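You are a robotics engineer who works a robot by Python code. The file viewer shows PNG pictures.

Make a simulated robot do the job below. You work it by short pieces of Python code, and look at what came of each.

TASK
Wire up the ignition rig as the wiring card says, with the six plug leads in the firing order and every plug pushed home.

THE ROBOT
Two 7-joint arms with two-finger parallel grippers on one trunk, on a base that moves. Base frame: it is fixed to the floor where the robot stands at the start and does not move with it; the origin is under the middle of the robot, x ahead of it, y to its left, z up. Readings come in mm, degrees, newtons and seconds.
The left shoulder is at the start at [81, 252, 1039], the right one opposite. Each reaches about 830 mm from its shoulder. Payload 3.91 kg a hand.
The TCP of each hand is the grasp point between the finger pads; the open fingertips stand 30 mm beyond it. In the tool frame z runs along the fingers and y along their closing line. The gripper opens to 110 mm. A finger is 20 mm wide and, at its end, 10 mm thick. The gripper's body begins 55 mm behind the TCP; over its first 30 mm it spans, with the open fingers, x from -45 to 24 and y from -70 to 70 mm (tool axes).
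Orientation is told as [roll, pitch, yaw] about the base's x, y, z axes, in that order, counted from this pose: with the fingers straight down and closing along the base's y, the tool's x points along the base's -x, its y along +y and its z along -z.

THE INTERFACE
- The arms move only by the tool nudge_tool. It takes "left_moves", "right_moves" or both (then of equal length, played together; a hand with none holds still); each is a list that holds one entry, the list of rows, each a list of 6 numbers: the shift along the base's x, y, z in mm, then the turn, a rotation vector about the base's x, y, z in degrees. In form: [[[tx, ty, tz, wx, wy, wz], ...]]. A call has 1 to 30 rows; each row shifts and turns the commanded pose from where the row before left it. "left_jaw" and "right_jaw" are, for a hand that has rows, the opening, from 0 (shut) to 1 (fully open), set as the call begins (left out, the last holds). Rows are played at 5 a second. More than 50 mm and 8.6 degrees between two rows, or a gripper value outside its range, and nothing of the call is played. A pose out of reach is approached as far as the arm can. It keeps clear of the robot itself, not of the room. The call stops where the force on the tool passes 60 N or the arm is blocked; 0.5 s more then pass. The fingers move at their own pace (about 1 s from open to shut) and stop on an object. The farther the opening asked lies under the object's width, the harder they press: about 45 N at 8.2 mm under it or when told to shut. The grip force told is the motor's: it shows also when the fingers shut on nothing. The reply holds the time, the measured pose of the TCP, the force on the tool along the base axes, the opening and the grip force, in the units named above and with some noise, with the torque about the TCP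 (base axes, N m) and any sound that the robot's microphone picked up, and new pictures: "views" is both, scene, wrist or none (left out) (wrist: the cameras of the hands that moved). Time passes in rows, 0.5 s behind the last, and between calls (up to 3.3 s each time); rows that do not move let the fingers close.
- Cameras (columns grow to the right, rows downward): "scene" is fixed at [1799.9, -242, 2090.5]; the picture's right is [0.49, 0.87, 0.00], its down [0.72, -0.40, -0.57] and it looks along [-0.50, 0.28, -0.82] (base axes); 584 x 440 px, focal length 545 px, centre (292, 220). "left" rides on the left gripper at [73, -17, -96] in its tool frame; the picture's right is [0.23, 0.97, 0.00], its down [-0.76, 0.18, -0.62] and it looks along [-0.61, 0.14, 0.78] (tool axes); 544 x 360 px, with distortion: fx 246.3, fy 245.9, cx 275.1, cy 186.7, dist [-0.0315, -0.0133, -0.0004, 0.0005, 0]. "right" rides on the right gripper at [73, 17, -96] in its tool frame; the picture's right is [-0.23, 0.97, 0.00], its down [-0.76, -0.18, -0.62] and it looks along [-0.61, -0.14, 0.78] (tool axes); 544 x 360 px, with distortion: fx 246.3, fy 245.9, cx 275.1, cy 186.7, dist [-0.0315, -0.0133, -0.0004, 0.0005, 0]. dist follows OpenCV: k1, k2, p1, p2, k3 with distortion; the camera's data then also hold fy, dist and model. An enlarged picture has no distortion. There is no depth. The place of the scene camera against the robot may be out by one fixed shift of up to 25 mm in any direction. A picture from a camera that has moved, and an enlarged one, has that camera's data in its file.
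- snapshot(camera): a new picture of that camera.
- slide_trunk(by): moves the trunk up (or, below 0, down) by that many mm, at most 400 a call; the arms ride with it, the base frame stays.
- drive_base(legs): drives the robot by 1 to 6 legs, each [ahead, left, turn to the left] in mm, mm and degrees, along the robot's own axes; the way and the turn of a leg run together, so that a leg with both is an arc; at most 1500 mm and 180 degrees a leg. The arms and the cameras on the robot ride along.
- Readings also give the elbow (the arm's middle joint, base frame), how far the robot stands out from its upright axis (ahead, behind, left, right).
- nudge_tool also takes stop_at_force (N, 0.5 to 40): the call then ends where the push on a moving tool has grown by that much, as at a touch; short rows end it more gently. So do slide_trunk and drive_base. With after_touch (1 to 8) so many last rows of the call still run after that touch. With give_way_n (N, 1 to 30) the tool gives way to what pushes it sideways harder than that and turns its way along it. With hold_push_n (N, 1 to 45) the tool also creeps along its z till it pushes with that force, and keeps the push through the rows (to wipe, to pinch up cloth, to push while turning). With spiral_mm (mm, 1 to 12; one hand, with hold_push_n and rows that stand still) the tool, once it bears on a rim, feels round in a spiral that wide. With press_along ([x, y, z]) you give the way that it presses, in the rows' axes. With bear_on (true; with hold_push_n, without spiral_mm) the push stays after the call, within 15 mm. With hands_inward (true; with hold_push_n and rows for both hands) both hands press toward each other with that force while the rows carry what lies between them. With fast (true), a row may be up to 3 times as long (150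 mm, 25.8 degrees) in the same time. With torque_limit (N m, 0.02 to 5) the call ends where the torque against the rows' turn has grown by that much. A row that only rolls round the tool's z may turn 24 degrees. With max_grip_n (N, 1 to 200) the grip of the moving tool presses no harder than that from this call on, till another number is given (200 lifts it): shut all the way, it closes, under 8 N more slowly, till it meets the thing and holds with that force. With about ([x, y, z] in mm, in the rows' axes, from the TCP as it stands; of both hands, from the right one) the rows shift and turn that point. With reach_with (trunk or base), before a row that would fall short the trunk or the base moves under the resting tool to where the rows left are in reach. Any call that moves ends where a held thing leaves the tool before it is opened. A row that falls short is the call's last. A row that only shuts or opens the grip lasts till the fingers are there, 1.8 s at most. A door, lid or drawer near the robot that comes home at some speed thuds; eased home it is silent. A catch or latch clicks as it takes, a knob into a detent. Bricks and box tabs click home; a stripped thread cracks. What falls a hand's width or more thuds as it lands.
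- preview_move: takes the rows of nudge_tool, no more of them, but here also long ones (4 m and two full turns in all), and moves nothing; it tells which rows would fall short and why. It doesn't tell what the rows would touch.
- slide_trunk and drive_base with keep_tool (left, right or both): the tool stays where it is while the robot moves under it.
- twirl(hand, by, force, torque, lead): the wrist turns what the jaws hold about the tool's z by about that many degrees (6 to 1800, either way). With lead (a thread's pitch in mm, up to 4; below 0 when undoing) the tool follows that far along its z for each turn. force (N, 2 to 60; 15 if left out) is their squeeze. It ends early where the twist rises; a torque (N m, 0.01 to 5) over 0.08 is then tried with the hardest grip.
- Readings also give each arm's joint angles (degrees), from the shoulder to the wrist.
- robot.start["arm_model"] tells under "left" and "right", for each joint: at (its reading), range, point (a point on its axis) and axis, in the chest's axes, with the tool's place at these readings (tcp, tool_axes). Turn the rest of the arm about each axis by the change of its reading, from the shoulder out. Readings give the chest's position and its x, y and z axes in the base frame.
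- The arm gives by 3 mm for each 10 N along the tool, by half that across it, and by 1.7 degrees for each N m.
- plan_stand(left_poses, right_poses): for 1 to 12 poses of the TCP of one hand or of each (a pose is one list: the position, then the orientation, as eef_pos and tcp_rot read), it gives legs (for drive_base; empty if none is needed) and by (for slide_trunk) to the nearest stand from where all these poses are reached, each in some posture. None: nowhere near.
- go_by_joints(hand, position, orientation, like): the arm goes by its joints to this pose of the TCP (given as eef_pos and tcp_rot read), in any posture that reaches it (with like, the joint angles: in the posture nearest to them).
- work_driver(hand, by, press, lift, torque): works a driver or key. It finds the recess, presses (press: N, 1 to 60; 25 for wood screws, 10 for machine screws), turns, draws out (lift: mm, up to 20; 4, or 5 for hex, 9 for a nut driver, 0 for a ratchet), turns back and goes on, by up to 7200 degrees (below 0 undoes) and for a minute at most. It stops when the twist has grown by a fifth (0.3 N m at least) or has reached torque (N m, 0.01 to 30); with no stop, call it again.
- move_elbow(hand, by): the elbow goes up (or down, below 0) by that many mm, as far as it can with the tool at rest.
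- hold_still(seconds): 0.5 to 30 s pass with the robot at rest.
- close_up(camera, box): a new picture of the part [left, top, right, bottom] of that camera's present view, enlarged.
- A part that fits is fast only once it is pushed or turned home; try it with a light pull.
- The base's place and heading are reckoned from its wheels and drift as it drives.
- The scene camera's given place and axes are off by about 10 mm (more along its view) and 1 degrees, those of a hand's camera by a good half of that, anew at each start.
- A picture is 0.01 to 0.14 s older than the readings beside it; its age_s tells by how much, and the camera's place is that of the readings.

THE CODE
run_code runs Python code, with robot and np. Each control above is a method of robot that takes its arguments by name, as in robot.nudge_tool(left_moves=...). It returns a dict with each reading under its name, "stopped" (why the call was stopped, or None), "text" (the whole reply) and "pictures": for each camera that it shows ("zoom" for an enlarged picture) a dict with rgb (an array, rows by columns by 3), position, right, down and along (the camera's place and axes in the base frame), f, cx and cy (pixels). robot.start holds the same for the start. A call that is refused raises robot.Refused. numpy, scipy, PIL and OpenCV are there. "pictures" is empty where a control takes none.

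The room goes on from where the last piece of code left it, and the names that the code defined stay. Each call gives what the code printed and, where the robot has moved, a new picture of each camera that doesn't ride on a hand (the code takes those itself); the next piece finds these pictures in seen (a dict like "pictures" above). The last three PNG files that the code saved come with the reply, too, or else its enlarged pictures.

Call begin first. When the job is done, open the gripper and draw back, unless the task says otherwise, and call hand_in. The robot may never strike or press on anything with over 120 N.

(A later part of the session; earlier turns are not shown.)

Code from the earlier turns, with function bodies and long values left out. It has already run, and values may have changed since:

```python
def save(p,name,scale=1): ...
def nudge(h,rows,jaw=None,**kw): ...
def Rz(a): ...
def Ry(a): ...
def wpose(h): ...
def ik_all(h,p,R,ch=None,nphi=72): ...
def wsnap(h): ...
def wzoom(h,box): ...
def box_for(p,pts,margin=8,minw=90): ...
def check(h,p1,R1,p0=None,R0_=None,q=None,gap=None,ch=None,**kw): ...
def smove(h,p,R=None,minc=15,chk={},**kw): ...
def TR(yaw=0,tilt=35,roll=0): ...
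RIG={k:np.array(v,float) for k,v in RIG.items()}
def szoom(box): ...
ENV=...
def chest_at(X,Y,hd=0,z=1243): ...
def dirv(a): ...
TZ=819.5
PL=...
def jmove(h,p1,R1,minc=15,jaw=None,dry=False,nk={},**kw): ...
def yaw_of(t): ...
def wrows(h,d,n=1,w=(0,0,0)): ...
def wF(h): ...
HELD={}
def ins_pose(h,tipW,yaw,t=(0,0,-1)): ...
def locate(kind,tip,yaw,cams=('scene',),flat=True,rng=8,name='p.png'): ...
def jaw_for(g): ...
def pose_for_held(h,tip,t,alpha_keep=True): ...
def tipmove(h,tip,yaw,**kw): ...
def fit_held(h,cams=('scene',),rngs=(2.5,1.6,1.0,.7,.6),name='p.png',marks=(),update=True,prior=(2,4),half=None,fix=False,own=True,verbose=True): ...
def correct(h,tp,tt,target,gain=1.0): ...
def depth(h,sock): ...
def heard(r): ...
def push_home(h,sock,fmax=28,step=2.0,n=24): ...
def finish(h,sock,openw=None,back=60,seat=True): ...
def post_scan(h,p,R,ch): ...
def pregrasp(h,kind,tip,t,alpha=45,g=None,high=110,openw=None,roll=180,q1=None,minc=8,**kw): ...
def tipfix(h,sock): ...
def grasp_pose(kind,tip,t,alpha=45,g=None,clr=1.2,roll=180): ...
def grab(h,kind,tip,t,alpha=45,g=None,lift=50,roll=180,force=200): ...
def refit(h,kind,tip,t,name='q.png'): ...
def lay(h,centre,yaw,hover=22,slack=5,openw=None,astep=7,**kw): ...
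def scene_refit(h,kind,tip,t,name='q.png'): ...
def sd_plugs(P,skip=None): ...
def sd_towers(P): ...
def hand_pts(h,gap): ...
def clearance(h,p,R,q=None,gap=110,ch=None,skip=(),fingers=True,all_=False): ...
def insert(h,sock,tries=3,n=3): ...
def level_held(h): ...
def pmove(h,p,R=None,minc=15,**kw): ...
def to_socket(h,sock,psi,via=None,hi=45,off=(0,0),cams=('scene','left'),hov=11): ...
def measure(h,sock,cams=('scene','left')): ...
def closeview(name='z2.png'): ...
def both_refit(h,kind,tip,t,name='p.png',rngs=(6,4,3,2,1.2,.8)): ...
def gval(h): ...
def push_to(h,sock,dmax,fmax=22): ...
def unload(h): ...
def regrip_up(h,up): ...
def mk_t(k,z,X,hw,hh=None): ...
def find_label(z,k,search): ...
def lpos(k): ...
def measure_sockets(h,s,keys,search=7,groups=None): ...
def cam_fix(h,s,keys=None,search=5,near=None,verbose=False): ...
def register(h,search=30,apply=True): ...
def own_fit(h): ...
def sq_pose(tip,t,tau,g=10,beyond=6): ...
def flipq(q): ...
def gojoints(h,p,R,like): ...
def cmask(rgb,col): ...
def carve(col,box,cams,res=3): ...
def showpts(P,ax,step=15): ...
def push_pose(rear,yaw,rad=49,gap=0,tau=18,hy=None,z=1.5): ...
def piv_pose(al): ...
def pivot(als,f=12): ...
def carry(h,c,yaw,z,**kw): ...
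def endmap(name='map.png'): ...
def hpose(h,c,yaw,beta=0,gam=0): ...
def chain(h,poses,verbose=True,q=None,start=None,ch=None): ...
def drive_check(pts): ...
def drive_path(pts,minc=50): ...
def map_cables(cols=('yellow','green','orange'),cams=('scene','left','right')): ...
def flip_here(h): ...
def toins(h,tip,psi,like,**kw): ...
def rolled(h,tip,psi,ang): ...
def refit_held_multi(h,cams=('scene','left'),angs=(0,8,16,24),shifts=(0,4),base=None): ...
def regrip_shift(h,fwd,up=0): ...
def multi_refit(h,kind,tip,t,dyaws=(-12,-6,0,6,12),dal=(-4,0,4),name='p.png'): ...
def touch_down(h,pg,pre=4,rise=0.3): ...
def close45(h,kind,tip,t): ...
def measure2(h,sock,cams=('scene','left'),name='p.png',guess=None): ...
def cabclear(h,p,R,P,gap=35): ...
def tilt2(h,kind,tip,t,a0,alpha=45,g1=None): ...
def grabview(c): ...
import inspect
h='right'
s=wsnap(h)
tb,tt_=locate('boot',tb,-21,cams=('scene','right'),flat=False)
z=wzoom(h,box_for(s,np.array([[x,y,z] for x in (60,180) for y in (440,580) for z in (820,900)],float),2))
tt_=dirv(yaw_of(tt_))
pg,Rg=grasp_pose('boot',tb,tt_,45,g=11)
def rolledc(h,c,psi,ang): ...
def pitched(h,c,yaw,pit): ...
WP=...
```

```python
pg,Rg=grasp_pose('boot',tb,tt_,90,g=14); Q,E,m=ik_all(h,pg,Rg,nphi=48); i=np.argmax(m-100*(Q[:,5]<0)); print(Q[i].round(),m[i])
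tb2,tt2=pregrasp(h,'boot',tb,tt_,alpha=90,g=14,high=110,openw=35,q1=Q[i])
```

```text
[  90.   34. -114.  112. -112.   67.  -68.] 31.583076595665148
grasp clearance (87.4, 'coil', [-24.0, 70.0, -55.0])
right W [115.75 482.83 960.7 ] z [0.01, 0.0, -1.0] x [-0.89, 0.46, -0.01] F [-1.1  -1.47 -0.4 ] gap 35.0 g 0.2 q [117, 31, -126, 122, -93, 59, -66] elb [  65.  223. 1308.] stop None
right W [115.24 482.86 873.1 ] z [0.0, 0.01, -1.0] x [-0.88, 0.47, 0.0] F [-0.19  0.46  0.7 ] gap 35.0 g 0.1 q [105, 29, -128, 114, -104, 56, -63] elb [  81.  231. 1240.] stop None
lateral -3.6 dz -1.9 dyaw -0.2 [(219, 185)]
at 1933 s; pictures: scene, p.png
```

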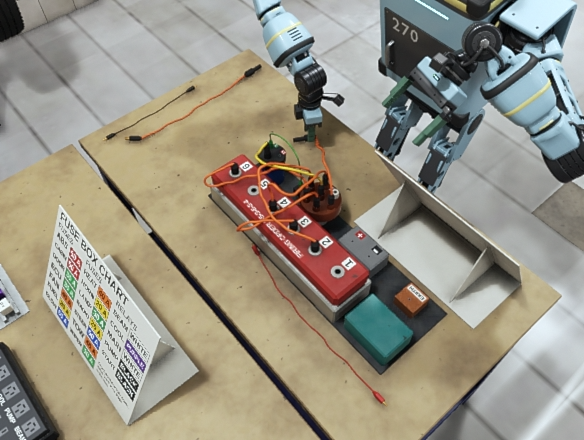

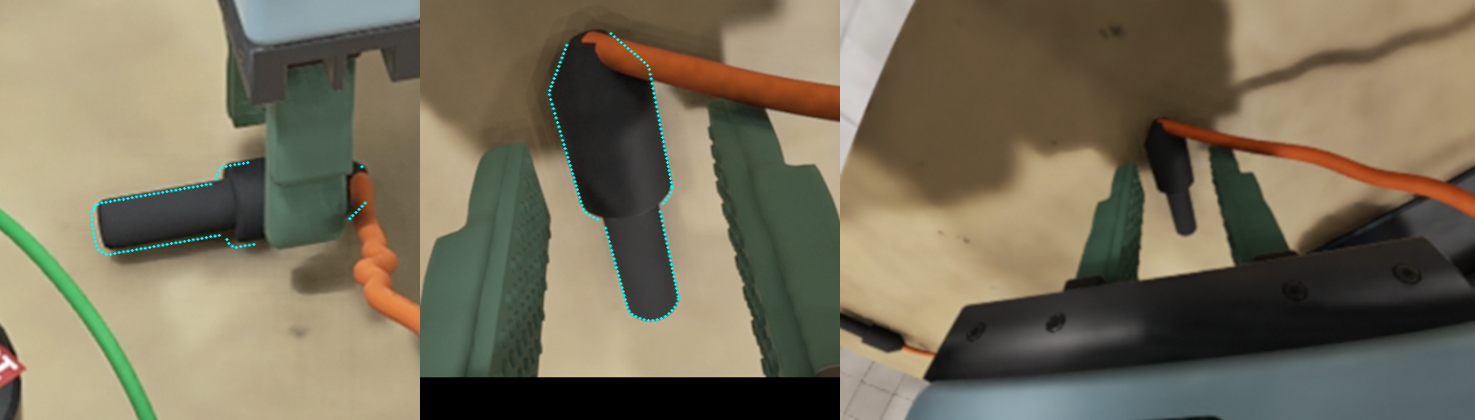

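```python
grab(h,'boot',tb2,tt2,alpha=90,g=14,lift=14)
carry(h,(125,465),-78,14,step=12,astep=5)
tb,tt_=lay(h,(128,458),-78,hover=12,openw=25.5)
tb2,tt2=tilt2(h,'boot',tb,tt_,90,g1=12); closeview(); save(wsnap(h),'r.png',2)
```

```text
touch True [ 0.59  0.8  -1.3 ] F [-0.02 -0.1  -0.7 ]
closed gap 20.0 g 45.2 [-49.83   0.    18.82] [-1.  0. -0.]
gap 20.0
right W [125.48 463.52 863.9 ] z [0.0, 0.0, -1.0] x [-0.2, 0.98, 0.0] F [ 0.02 -0.32 -0.4 ] gap 20.0 g 44.8 q [97, 36, -120, 113, -108, 62, -19] elb [  61.  202. 1206.] stop None
right W [128.31 457.64 861.9 ] z [-0.0, 0.01, -1.0] x [-0.21, 0.98, 0.01] F [-0.41 -0.41  0.4 ] gap 20.0 g 45.0 q [97, 36, -120, 112, -107, 62, -21] elb [  62.  199. 1206.] stop None
touch True [-1.49  0.39 -0.12] F [-0.24  0.68  0.2 ]
refit [136.48 406.23 830.39] -78.3 [(180, 124)]
right W [122.79 473.6  851.1 ] z [0.14, -0.69, -0.71] x [-0.14, 0.69, -0.71] F [-0.36  0.2   0.2 ] gap 26.2 g 0.1 q [94, 6, -129, 97, -107, 98, -2] elb [ 106.  366. 1178.] stop None
refit [136.97 408.83 830.56] yaw -77.8 moved [0.49 2.6  0.18] [(103, 103), (118, 75)] body centre in tool [ 2.35  1.65 25.14]
at 1949 s; pictures: scene, p.png, z2.png, r.png
```

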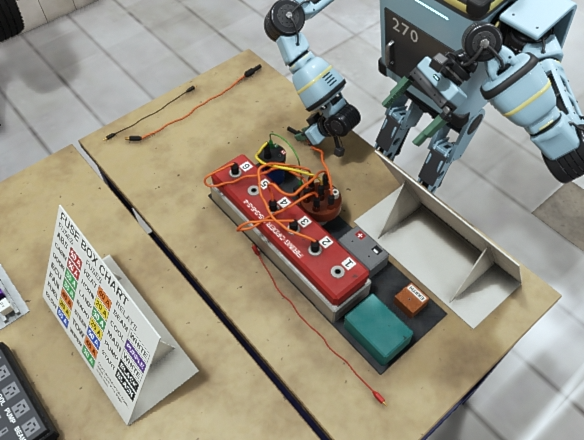

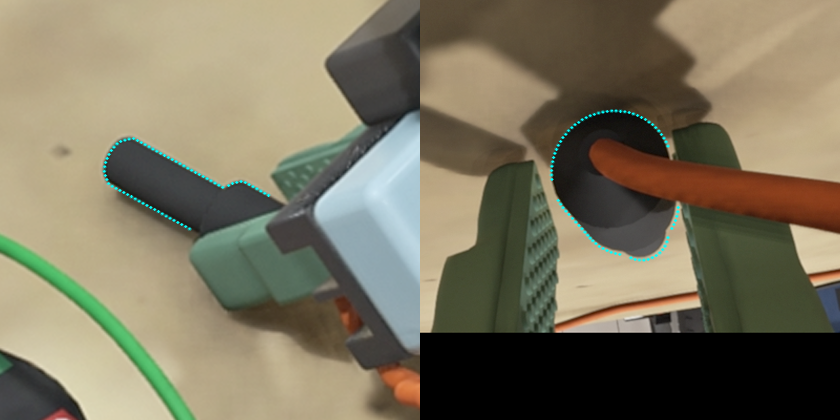

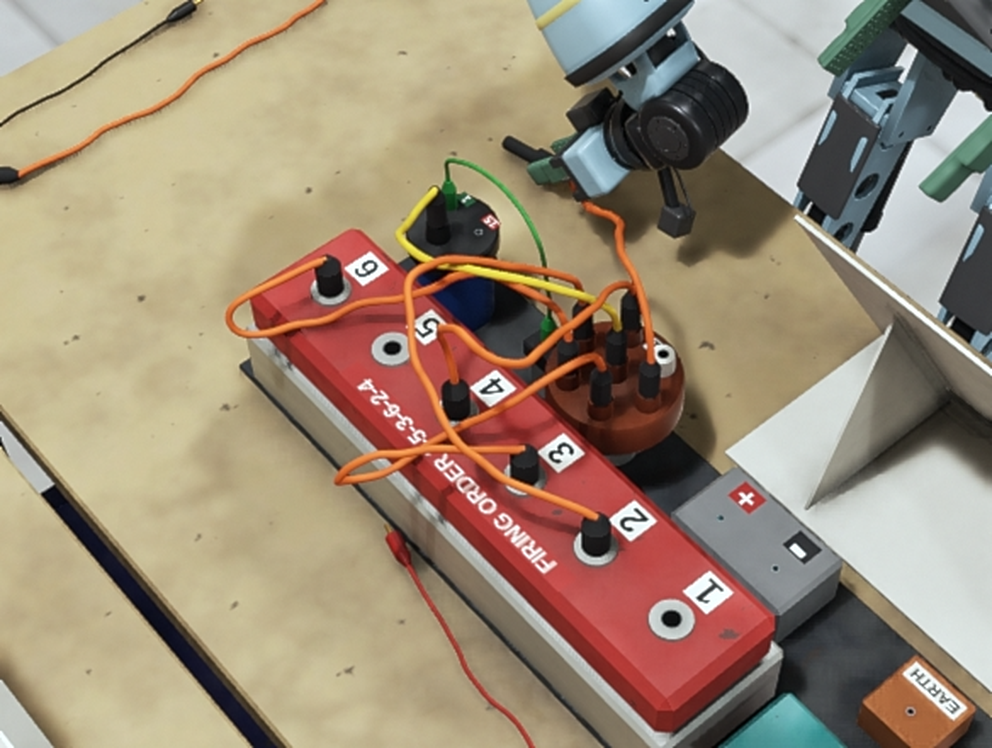

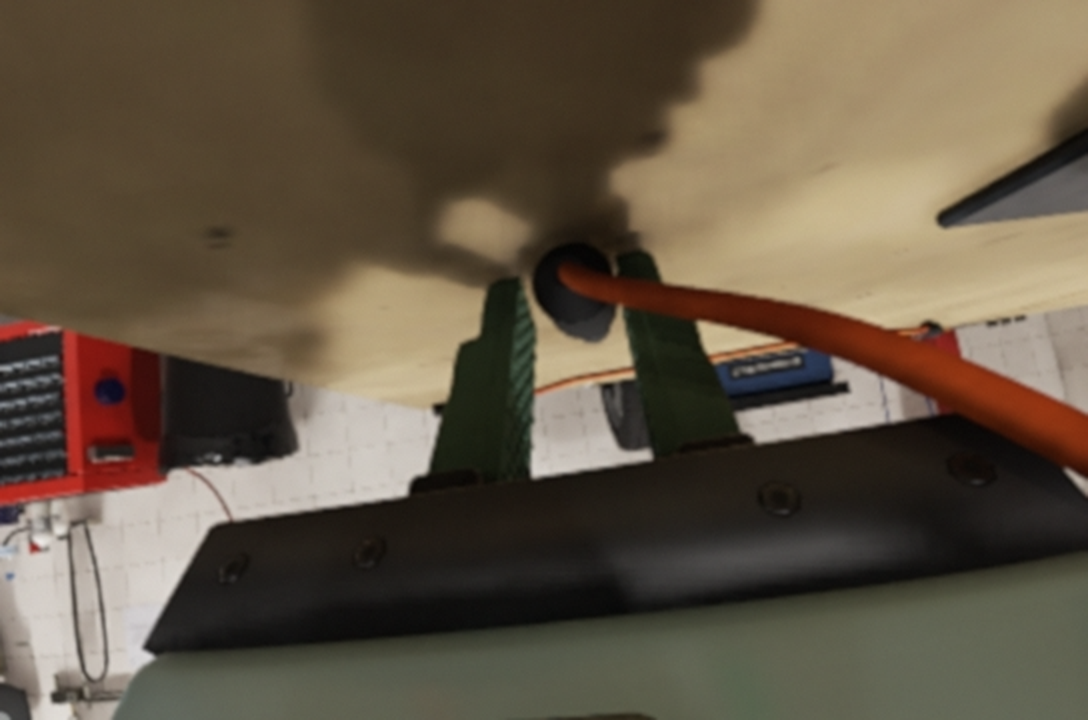

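```python
p,R=wpose(h); nudge(h,wrows(h,R[:,1]*1.2,1)+[[0]*6])
r=nudge(h,wrows(h,[0,0,-8],8),stop_at_force=3); print(bool(r['stopped']),wF(h))
nudge(h,wrows(h,[0,0,0.3])); close45(h,'boot',tb2,tt2)
WP=[((122,470,870),-78,4),((122,462,915),-78,28),((122,455,960),-82,58),((128,450,1000),-95,82),((135,450,1030),-115,90)]
print(chain(h,[pitched(h,*w) for w in WP]))
for w in WP[:3]: smove(h,*pitched(h,*w),step=10,astep=4,minc=0.5,stop_at_force=5)
closeview(); save(wsnap(h),'r.png',2)
```

```text
True [0.22 0.46 0.2 ]
gap 20.3 {'kind': 'boot', 'tip': array([-35.94,   0.  ,  58.82]), 't': array([-0.71,  0.  ,  0.71])} g 9.8 axis depth 12.1
[122. 470. 886.] {'ok': np.True_, 'clear': (19.3, 'table', [10.0, 20.0, 30.0]), 'margin': 18.3, 'jump': 4, 'q': [101.0, 8.0, -129.0, 105.0, -104.0, 94.0, -1.0]}
[123. 455. 930.] {'ok': np.True_, 'clear': (45.3, 'table', [10.0, -10.0, 30.0]), 'margin': 21.4, 'jump': 5, 'q': [100.0, 32.0, -113.0, 118.0, -107.0, 87.0, -13.0]}
[124. 442. 969.] {'ok': np.True_, 'clear': (84.4, 'table', [10.0, -20.0, 30.0]), 'margin': 21.8, 'jump': 5, 'q': [112.0, 49.0, -120.0, 122.0, -89.0, 56.0, -29.0]}
[ 127.  434. 1003.] {'ok': np.True_, 'clear': (123.8, 'table', [-10.0, -20.0, 30.0]), 'margin': 16.1, 'jump': 5, 'q': [120.0, 62.0, -129.0, 124.0, -70.0, 35.0, -42.0]}
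[ 128.  435. 1031.] {'ok': np.True_, 'clear': (137.5, 'coil', [10.0, 20.0, 30.0]), 'margin': 8.3, 'jump': 11, 'q': [130.0, 67.0, -139.0, 133.0, -95.0, 21.0, -4.0]}
True
right W [122.92 470.47 886.3 ] z [0.14, -0.64, -0.75] x [-0.15, 0.74, -0.66] F [ 0.17 -0.15 -0.5 ] gap 20.3 g 45.1 q [98, 10, -126, 105, -106, 97, -2] elb [ 111.  342. 1205.] stop None
right W [122.38 456.26 929.5 ] z [0.06, -0.28, -0.96] x [-0.2, 0.94, -0.29] F [-0.66 -0.14  0.1 ] gap 20.3 g 45.1 q [104, 30, -117, 118, -105, 83, -11] elb [  81.  232. 1241.] stop None
right W [124.3  441.94 968.8 ] z [-0.03, 0.22, -0.97] x [-0.14, 0.96, 0.23] F [ 0.12  0.07 -1.3 ] gap 20.3 g 44.9 q [104, 52, -109, 122, -92, 63, -30] elb [   5.  131. 1238.] stop None
at 1958 s; pictures: scene, z2.png, r.png
```

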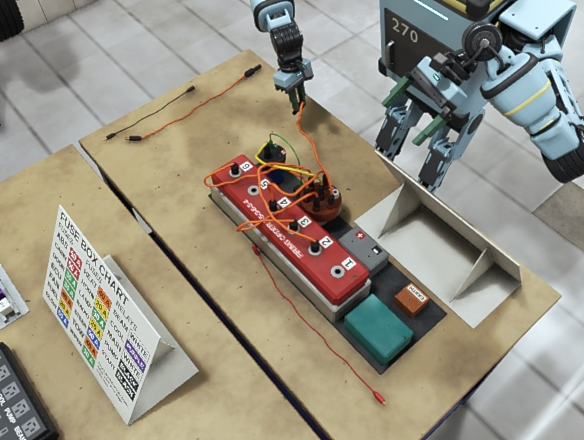

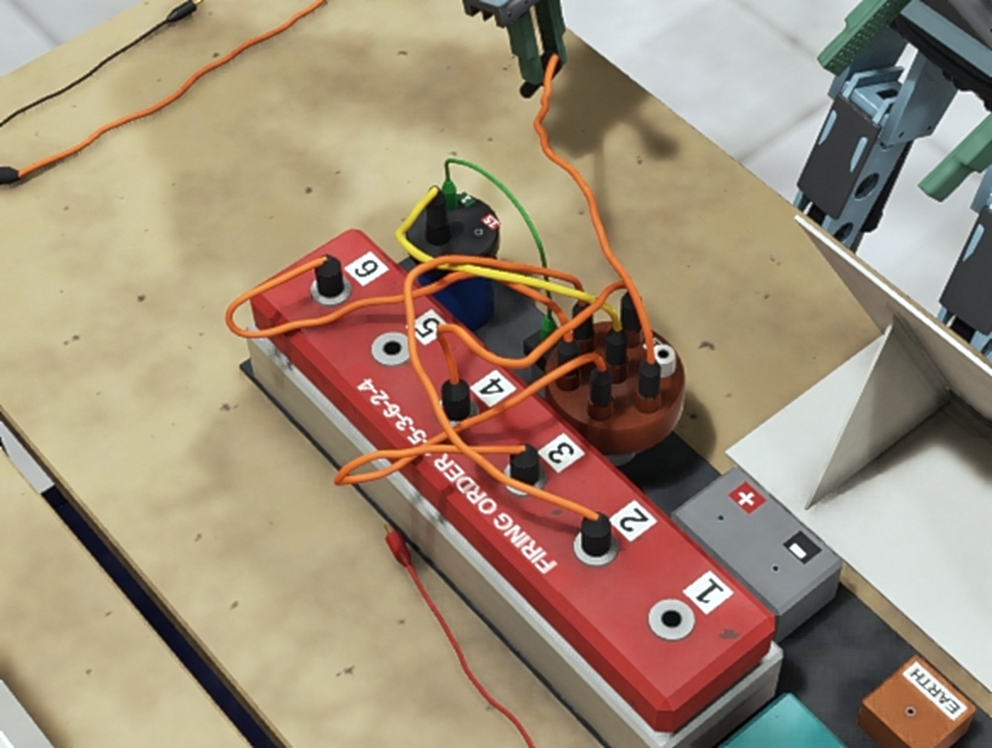

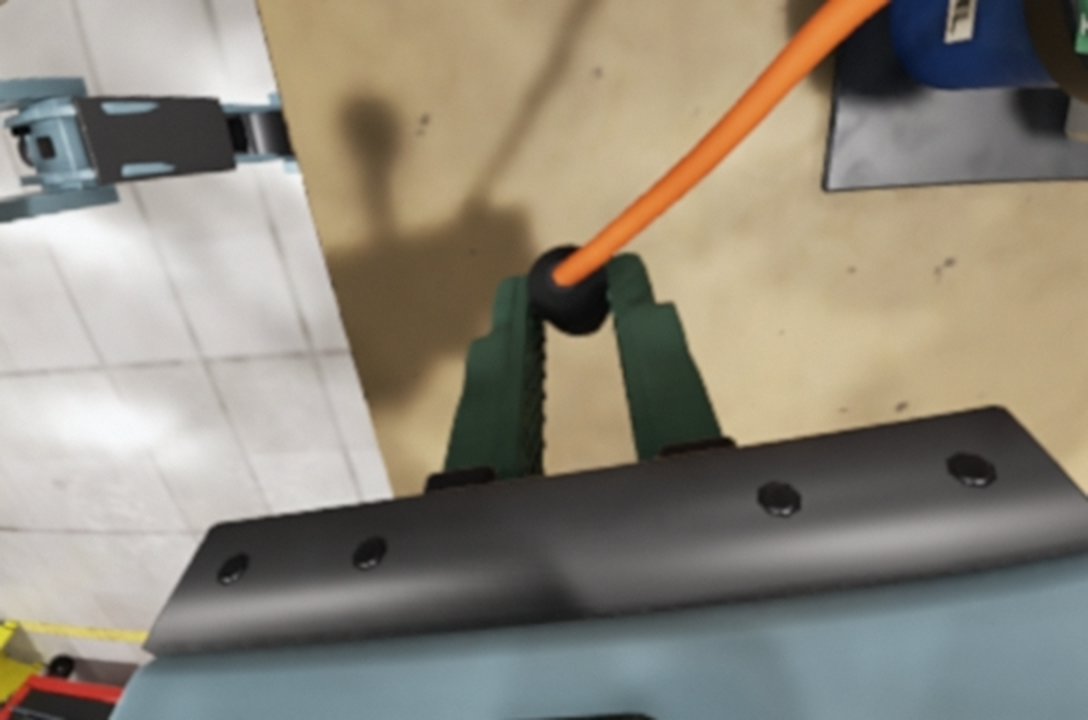

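```python
for w in [((135,460,1005),-98,80),((160,480,1060),-118,90)]: smove(h,*pitched(h,*w),step=12,astep=4,minc=5,stop_at_force=5)
robot.hold_still(seconds=.5); tp,tt=fit_held(h,('scene',)); level_held(h); print(HELD[h],gval(h))
for psi in (-20,-10,0,10,20,30,40,50,60,70,80,90):
    p1,R1=ins_pose(h,RIG['w5']+[0,0,-36],psi); print(psi,post_scan(h,p1,R1,None),clearance(h,p1,R1,gap=28,skip=('engine','towers'),all_=True)[:2])
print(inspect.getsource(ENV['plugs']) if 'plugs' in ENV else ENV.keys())
```

```text
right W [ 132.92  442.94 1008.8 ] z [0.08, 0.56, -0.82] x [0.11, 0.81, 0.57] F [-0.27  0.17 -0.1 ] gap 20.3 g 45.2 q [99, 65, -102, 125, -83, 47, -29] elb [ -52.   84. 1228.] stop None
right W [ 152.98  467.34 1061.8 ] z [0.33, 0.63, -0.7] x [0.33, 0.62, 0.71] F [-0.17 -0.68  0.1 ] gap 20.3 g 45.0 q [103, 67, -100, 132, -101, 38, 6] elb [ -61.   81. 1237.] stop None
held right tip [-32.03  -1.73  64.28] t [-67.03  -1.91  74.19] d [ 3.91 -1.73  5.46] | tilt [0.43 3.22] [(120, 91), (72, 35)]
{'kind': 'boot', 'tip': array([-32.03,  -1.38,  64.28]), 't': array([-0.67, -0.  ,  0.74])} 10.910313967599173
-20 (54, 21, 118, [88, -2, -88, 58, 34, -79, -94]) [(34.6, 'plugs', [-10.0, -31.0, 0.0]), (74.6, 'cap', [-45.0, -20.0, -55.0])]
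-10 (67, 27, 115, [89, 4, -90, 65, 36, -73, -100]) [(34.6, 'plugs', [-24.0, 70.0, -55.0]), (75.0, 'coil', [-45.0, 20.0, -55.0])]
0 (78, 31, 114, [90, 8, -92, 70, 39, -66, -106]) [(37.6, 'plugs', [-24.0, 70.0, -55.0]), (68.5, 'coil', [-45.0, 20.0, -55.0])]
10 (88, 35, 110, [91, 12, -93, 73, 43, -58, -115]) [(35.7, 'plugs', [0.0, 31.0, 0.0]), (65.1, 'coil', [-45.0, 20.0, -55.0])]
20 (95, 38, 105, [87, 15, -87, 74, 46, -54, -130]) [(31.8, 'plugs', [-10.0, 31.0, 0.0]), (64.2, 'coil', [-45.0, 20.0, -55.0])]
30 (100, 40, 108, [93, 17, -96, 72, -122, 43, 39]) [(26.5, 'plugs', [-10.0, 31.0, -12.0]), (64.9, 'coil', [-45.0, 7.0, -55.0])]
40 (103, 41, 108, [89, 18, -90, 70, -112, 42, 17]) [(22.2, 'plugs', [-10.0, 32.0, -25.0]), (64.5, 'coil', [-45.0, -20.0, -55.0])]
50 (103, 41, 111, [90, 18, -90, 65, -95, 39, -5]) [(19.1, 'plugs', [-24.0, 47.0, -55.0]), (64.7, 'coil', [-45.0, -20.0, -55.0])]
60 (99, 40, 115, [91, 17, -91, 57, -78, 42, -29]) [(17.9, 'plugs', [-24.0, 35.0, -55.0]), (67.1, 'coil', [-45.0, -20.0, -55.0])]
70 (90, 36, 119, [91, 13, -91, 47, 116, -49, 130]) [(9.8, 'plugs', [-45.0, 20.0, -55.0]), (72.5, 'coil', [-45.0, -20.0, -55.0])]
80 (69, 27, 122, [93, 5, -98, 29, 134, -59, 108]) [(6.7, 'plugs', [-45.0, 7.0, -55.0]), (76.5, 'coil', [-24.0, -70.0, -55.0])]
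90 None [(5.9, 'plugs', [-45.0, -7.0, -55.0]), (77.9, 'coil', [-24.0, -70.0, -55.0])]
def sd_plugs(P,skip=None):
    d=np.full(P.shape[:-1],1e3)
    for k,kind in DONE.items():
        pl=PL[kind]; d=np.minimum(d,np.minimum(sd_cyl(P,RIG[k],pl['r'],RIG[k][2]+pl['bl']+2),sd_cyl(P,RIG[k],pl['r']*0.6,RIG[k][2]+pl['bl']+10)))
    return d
at 1964 s; pictures: scene, p.png
```

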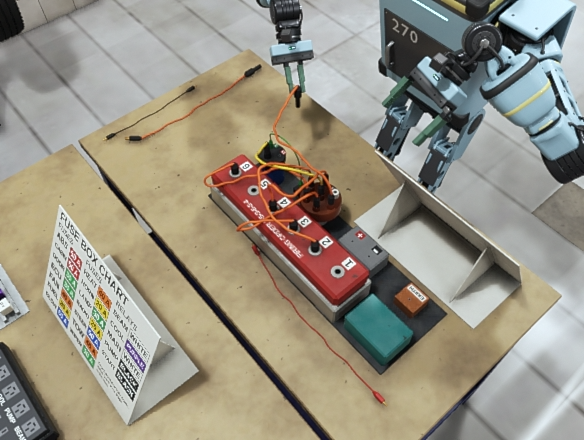

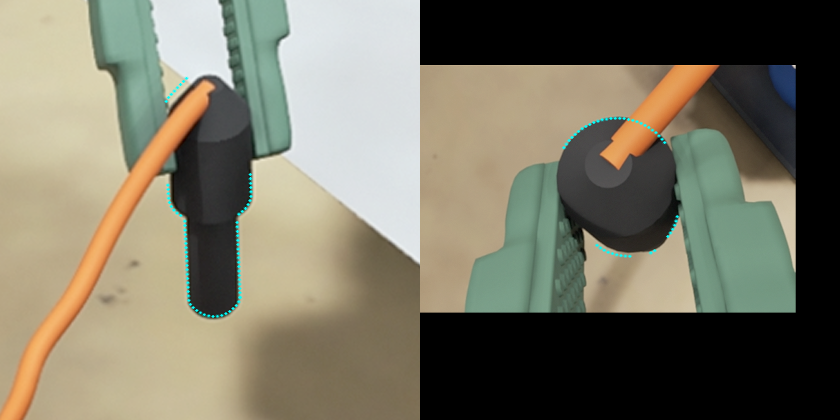

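```python
HELD[h]=dict(kind='boot',tip=np.array([-35.5,0,60.5]),t=np.array([-.707,0,.707])); psi=50
for v,ps in (([150,500,1100],58),([200,550,1190],55),([320,580,1200],50),([440,612,1120],50)):
    tipmove(h,v,ps,step=16,minc=8)
closeview(); save(wsnap('right'),'r.png',2); save(wzoom('left',[260,0,460,150])['rgb'],'l.png')
```

```text
right W [ 139.52  483.37 1167.7 ] z [0.37, 0.6, -0.71] x [0.38, 0.6, 0.71] F [-0.46 -0.19 -0.8 ] gap 20.3 g 45.0 q [116, 64, -92, 136, -91, 50, 19] elb [ -56.   87. 1281.] stop None
right W [ 191.81  535.35 1258.1 ] z [0.4, 0.58, -0.71] x [0.41, 0.58, 0.7] F [-0.25 -0.97  0.7 ] gap 20.3 g 45.2 q [123, 49, -87, 120, -83, 57, 22] elb [   3.  145. 1332.] stop None
right W [ 308.66  567.33 1267.  ] z [0.47, 0.54, -0.7] x [0.45, 0.54, 0.71] F [-0.82  0.   -0.6 ] gap 20.3 g 44.8 q [120, 34, -88, 95, -85, 56, 15] elb [  50.  211. 1339.] stop None
right W [ 428.58  599.66 1190.2 ] z [0.45, 0.54, -0.71] x [0.46, 0.54, 0.71] F [0.08 0.7  0.4 ] gap 20.3 g 44.3 q [108, 17, -87, 61, -82, 52, -7] elb [ 101.  306. 1280.] stop None
at 1972 s; pictures: scene, z2.png, r.png, l.png
```

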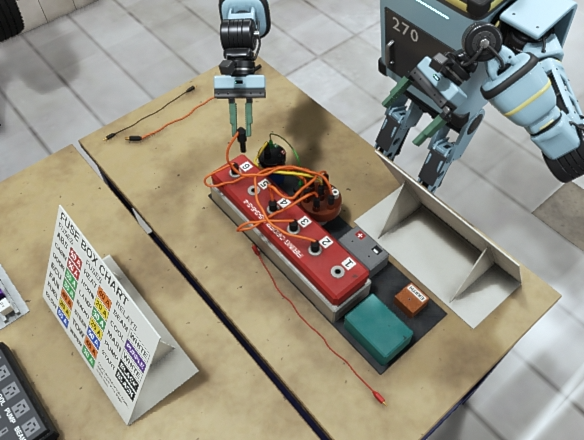

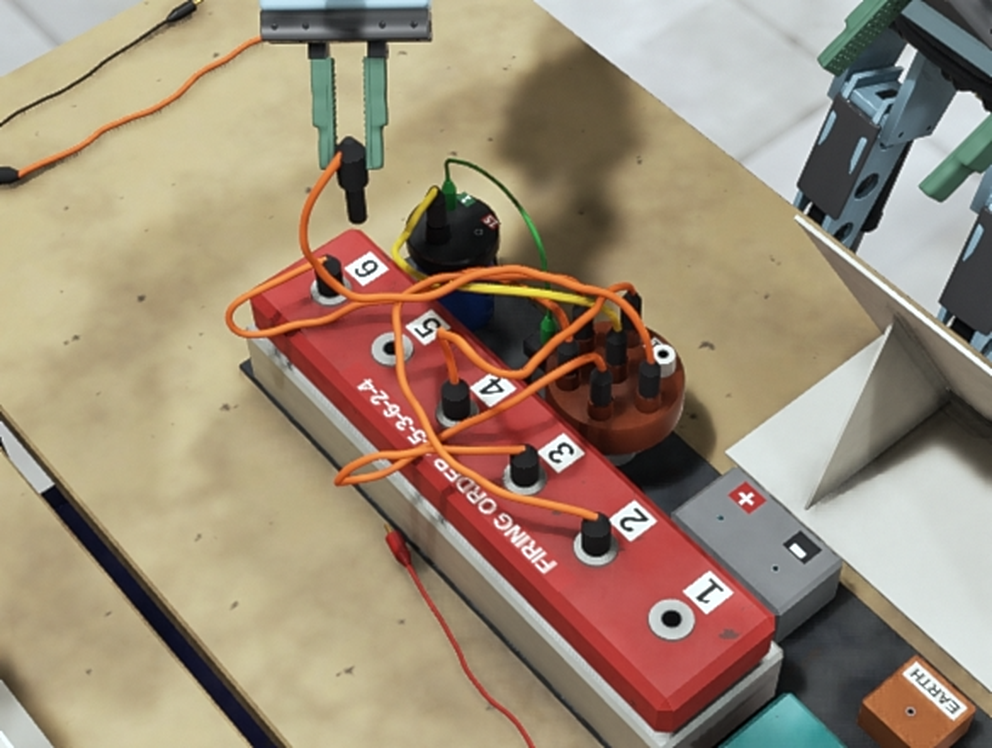

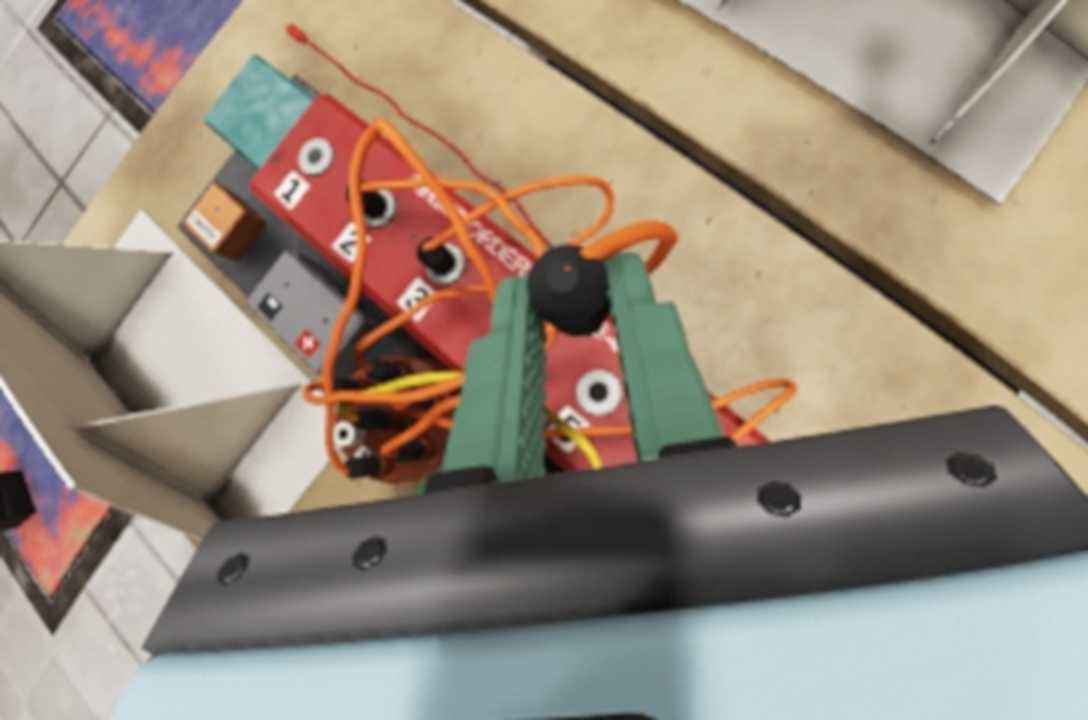

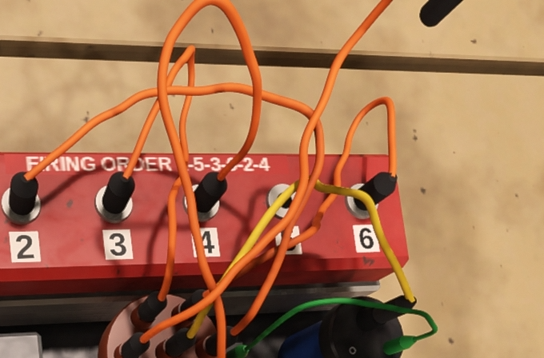

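```python
for v in ([440,602,1060],[441,603,1000]):
    try: tipmove(h,v,psi,step=8,minc=8,stop_at_force=5)
    except RuntimeError as e: print(e); break
closeview(); save(wsnap('right'),'r.png',2); save(wzoom('left',[280,0,480,150])['rgb'],'l.png')
```

```text
right W [ 428.38  588.36 1126.4 ] z [0.45, 0.54, -0.71] x [0.46, 0.55, 0.7] F [-0.46  0.22  0.2 ] gap 20.3 g 44.5 q [104, 20, -90, 64, -82, 47, -8] elb [ 102.  290. 1256.] stop None
right W [ 429.81  587.89 1068.3 ] z [0.46, 0.54, -0.7] x [0.45, 0.54, 0.71] F [-0.59 -0.68  0.4 ] gap 20.3 g 45.1 q [99, 19, -92, 64, -85, 41, -9] elb [ 103.  293. 1225.] stop None
at 1978 s; pictures: scene, z2.png, r.png, l.png
```

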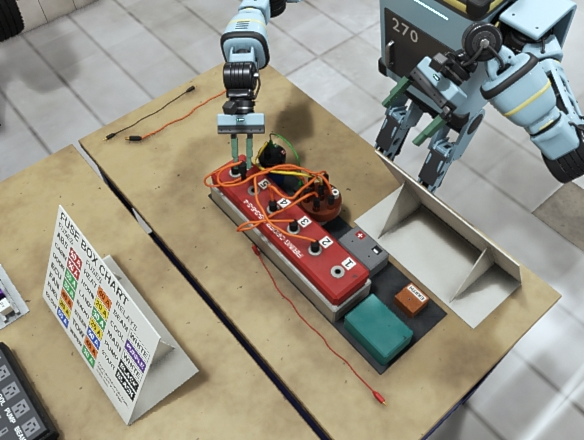

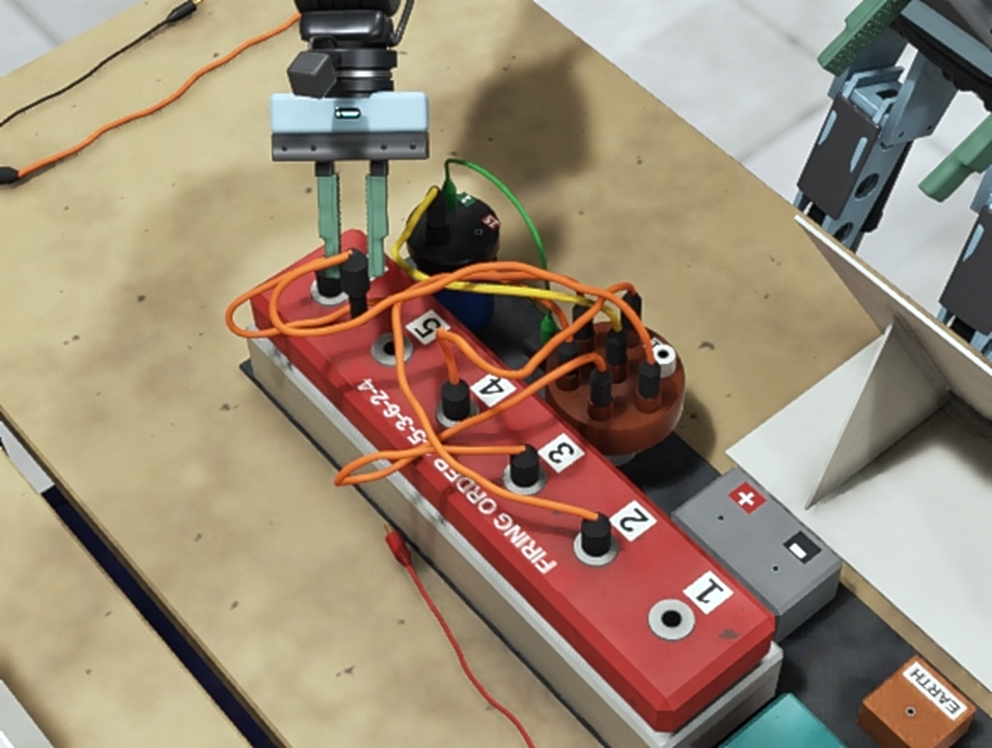

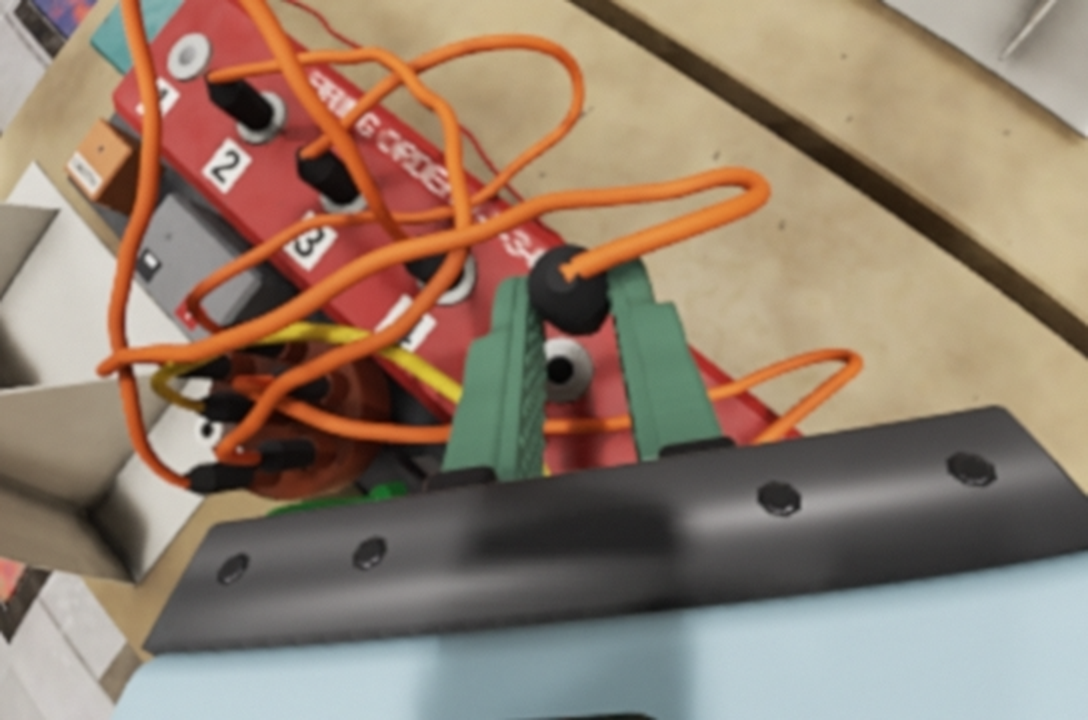

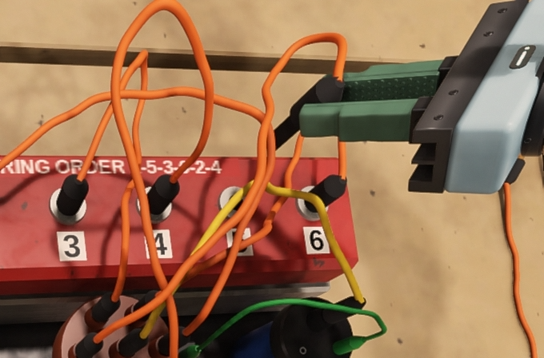

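```python
tipmove(h,RIG['w5']+[22,0,14],psi,step=8,minc=5,stop_at_force=5); robot.hold_still(seconds=.5)
tp,tt=measure2(h,'w5'); save(wsnap('right'),'r.png',2); print(tipfix(h,'w5'))
```

```text
right W [ 432.08  595.98 1031.2 ] z [0.45, 0.54, -0.71] x [0.46, 0.54, 0.71] F [ 0.19 -0.46  0.2 ] gap 20.3 g 45.4 q [95, 17, -92, 60, -86, 39, -11] elb [ 105.  308. 1204.] stop None
offset [24.99  4.06 12.8 ] tilt [1.84 2.14] [(110, 92), (98, 59)] vs held [4.8  3.1  0.45]
fix right ['n2'] [ 1.7  -0.66 -1.24 -0.03 -0.02 -0.03] res [0.01]
[21.98  0.2  11.1 ]
at 1980 s; pictures: scene, p.png, r.png
```

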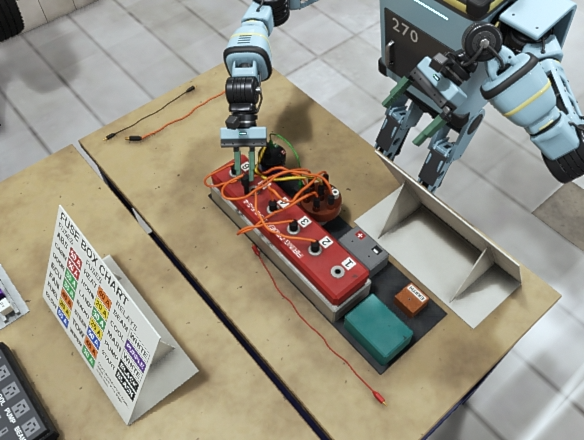

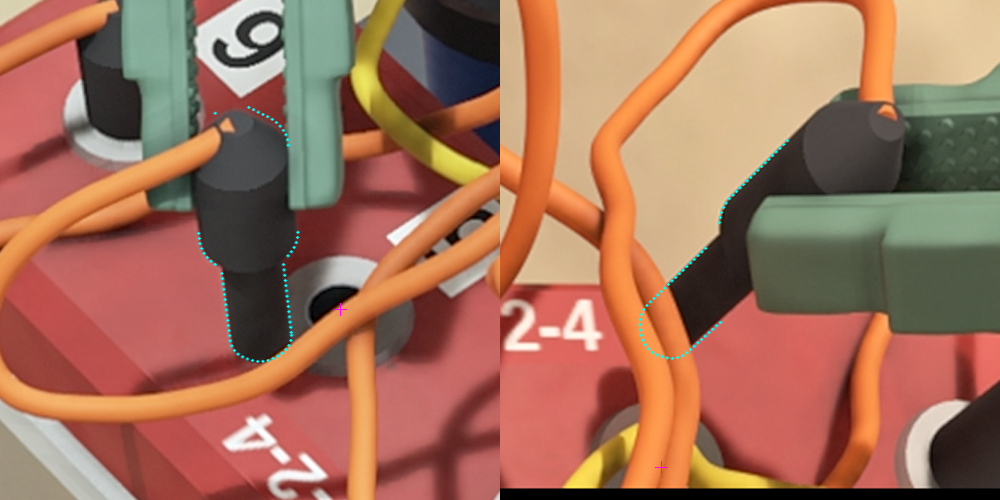

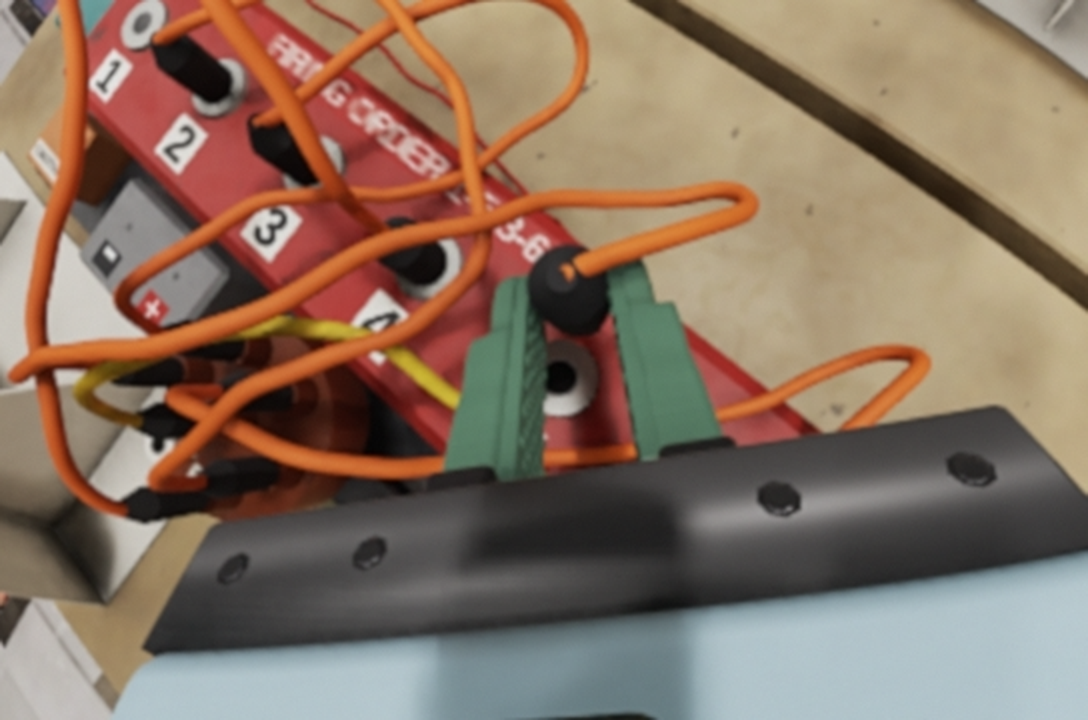

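```python
HELD[h]=dict(kind='boot',tip=np.array([-32.3,0,63.6]),t=np.array([-.672,0,.740]))
correct(h,tp,tt,RIG['w5']+[22,0,13]); robot.hold_still(seconds=.5); tp,tt=measure2(h,'w5')
p0,_=wpose(h); d=RIG['w5']+[0,0,5]-tp
nudge(h,wrows(h,d,5)+[[0]*6]*3); p1,_=wpose(h); e=(p1-p0)-d; print('move err',e)
if np.abs(e[:2]).max()>0.6: nudge(h,wrows(h,[-e[0],-e[1],0],1)+[[0]*6]*2); print(wpose(h)[0]-p0-d)
print(depth(h,'w5'))
r=nudge(h,wrows(h,[0,0,-17],17),stop_at_force=5); print('depth',depth(h,'w5'),wF(h),r['stopped'])
save(szoom([232,155,277,210])['rgb'],'a.png')
```

```text
offset [21.96 -0.09 13.5 ] tilt [0.17 0.45] [(106, 90), (110, 94)] vs held [ 2.7   1.92 -0.37]
move err [-1.5  -0.19  2.2 ]
[0.19 2.37 2.5 ]
-5.723718397613538
depth 10.440116965224547 [-0.91 -2.35  2.2 ] None
at 1988 s; pictures: scene, p.png, a.png
```

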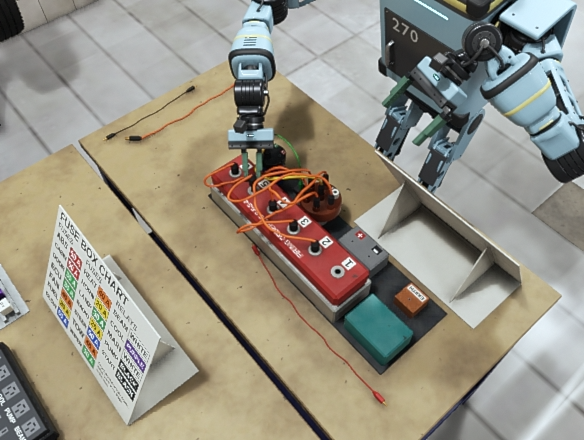

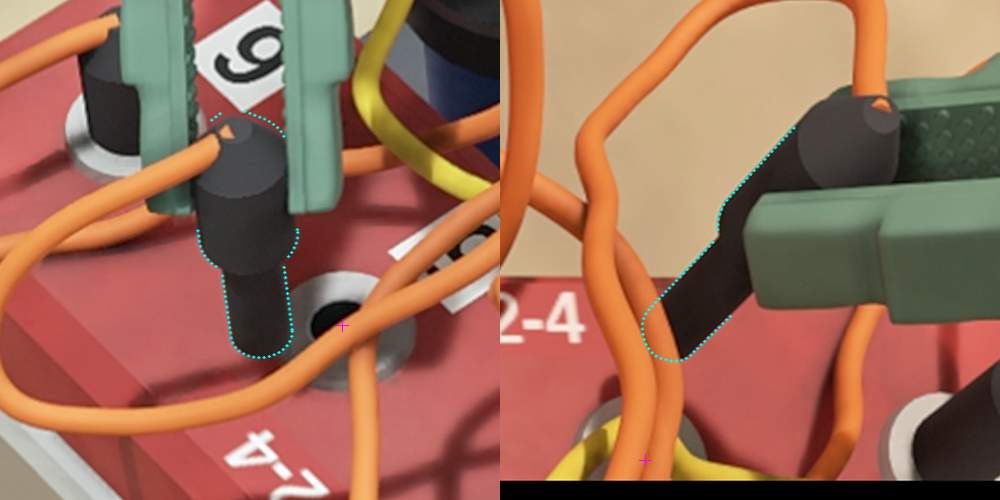

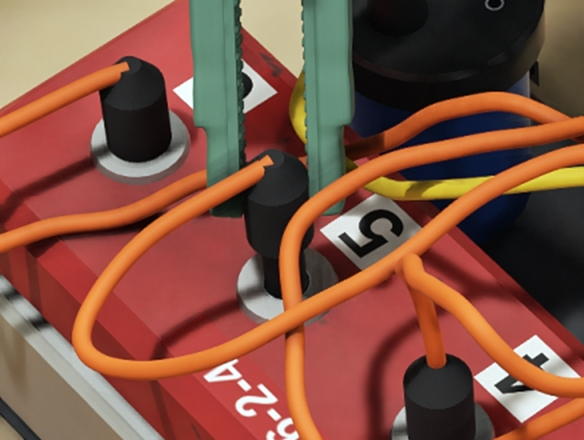

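```python
sn=push_home(h,'w5',fmax=30); print('snap',sn)
save(szoom([232,155,277,210])['rgb'],'a.png'); save(wsnap('right'),'r.png',2)
```

```text
d 13.6 F [-1.65 -0.82  3.2 ] []
  d 18.2 F [-1.35 -2.44  3.7 ] []
  d 21.7 F [-1.29 -1.42  5.  ] []
  d 20.3 F [-3.84 -2.11  8.6 ] []
  d 20.6 F [-2.66 -3.55 10.5 ] []
  d 21.7 F [-2.14 -1.52 11.9 ] []
  d 22.1 F [-1.37 -2.95 14.1 ] []
  d 22.9 F [-3.8  -3.16 16.1 ] []
  d 28.4 F [-1.71 -2.25 12.  ] []
  d 27.8 F [-2.94 -1.   12.1 ] []
  d 30.5 F [-2.28 -0.86 12.5 ] []
  d 31.7 F [-1.29 -1.42 12.3 ] []
  d 36.9 F [-2.   -1.76 12.3 ] ['heard: snap']
snap True
at 1999 s; pictures: scene, a.png, r.png
```

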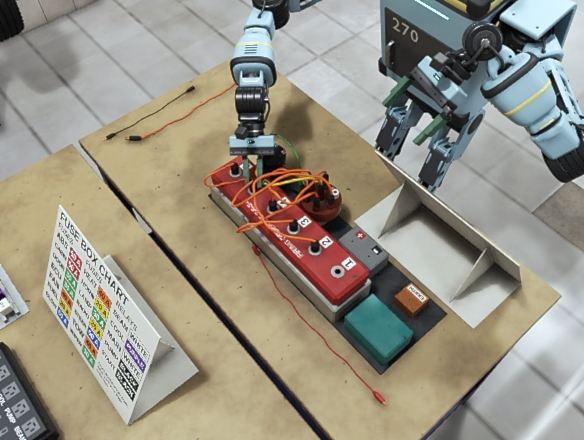

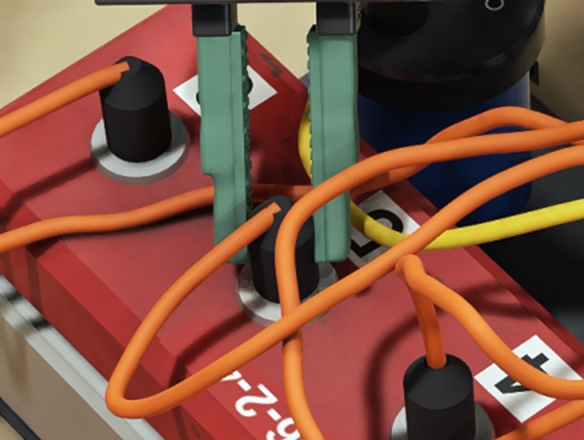

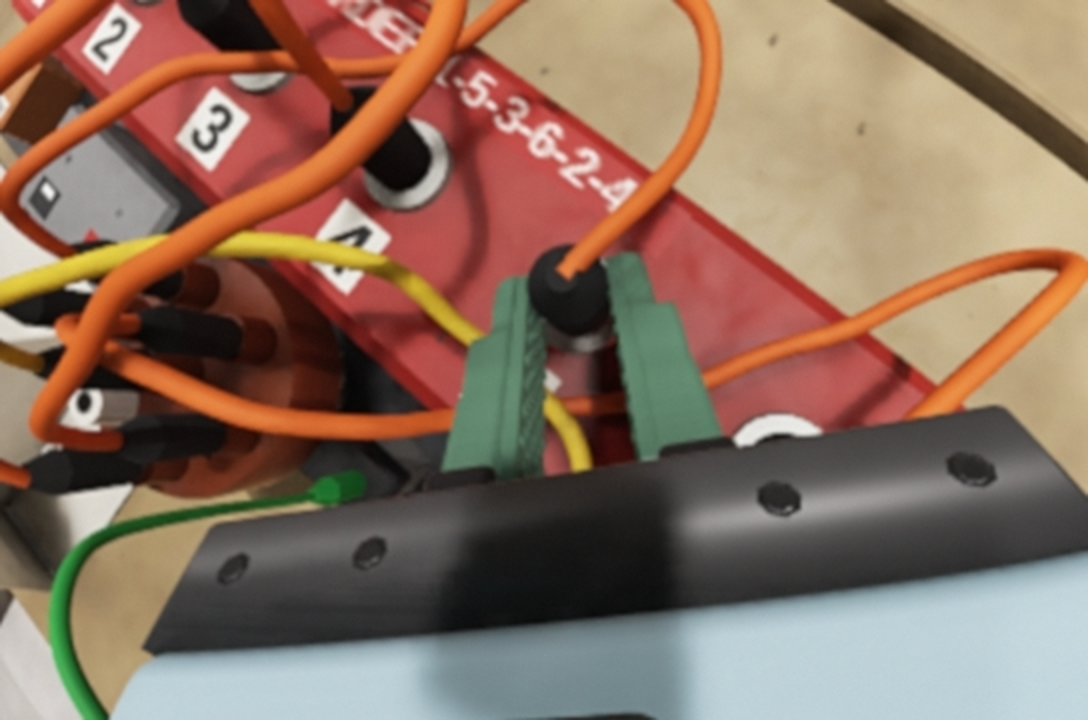

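```python
print(finish(h,'w5',back=30)); p,R=wpose(h)
for d in ([-4,-5,40],[-10,-14,110],[-30,-40,200]):
    try: smove(h,p+d,step=10,stop_at_force=4,minc=2)
    except RuntimeError as e: print(e); break
closeview(); save(wsnap('right'),'r.png',2); save(wzoom('left',[230,0,450,190])['rgb'],'l.png')
```

```text
seat d 36.4 F [-1.68 -2.15 13.8 ] []
pull: depth 36.5 F [ 0.54  0.89 -4.7 ]
right W [ 396.76  579.72 1004.1 ] z [0.43, 0.51, -0.74] x [0.48, 0.57, 0.67] F [ 0.53  0.07 -0.1 ] gap 28.9 g 0.1 q [96, 23, -98, 72, -91, 37, -1] elb [  95.  271. 1206.] stop None
[]
True
right W [ 390.62  573.44 1044.  ] z [0.43, 0.51, -0.74] x [0.48, 0.57, 0.67] F [ 0.75  0.12 -0.5 ] gap 28.9 g 0.0 q [99, 25, -96, 75, -90, 40, 0] elb [  94.  262. 1225.] stop None
right W [ 389.17  566.17 1114.1 ] z [0.43, 0.51, -0.74] x [0.48, 0.57, 0.67] F [ 1.41 -0.15 -0.5 ] gap 29.1 g 0.0 q [105, 27, -93, 78, -87, 47, 0] elb [  89.  254. 1261.] stop None
right W [ 365.68  538.42 1204.9 ] z [0.43, 0.51, -0.74] x [0.48, 0.57, 0.67] F [ 0.   0.  -0.4] gap 29.1 g 0.1 q [113, 32, -90, 82, -82, 55, 1] elb [  73.  223. 1306.] stop None
at 2019 s; pictures: scene, z2.png, r.png, l.png
```

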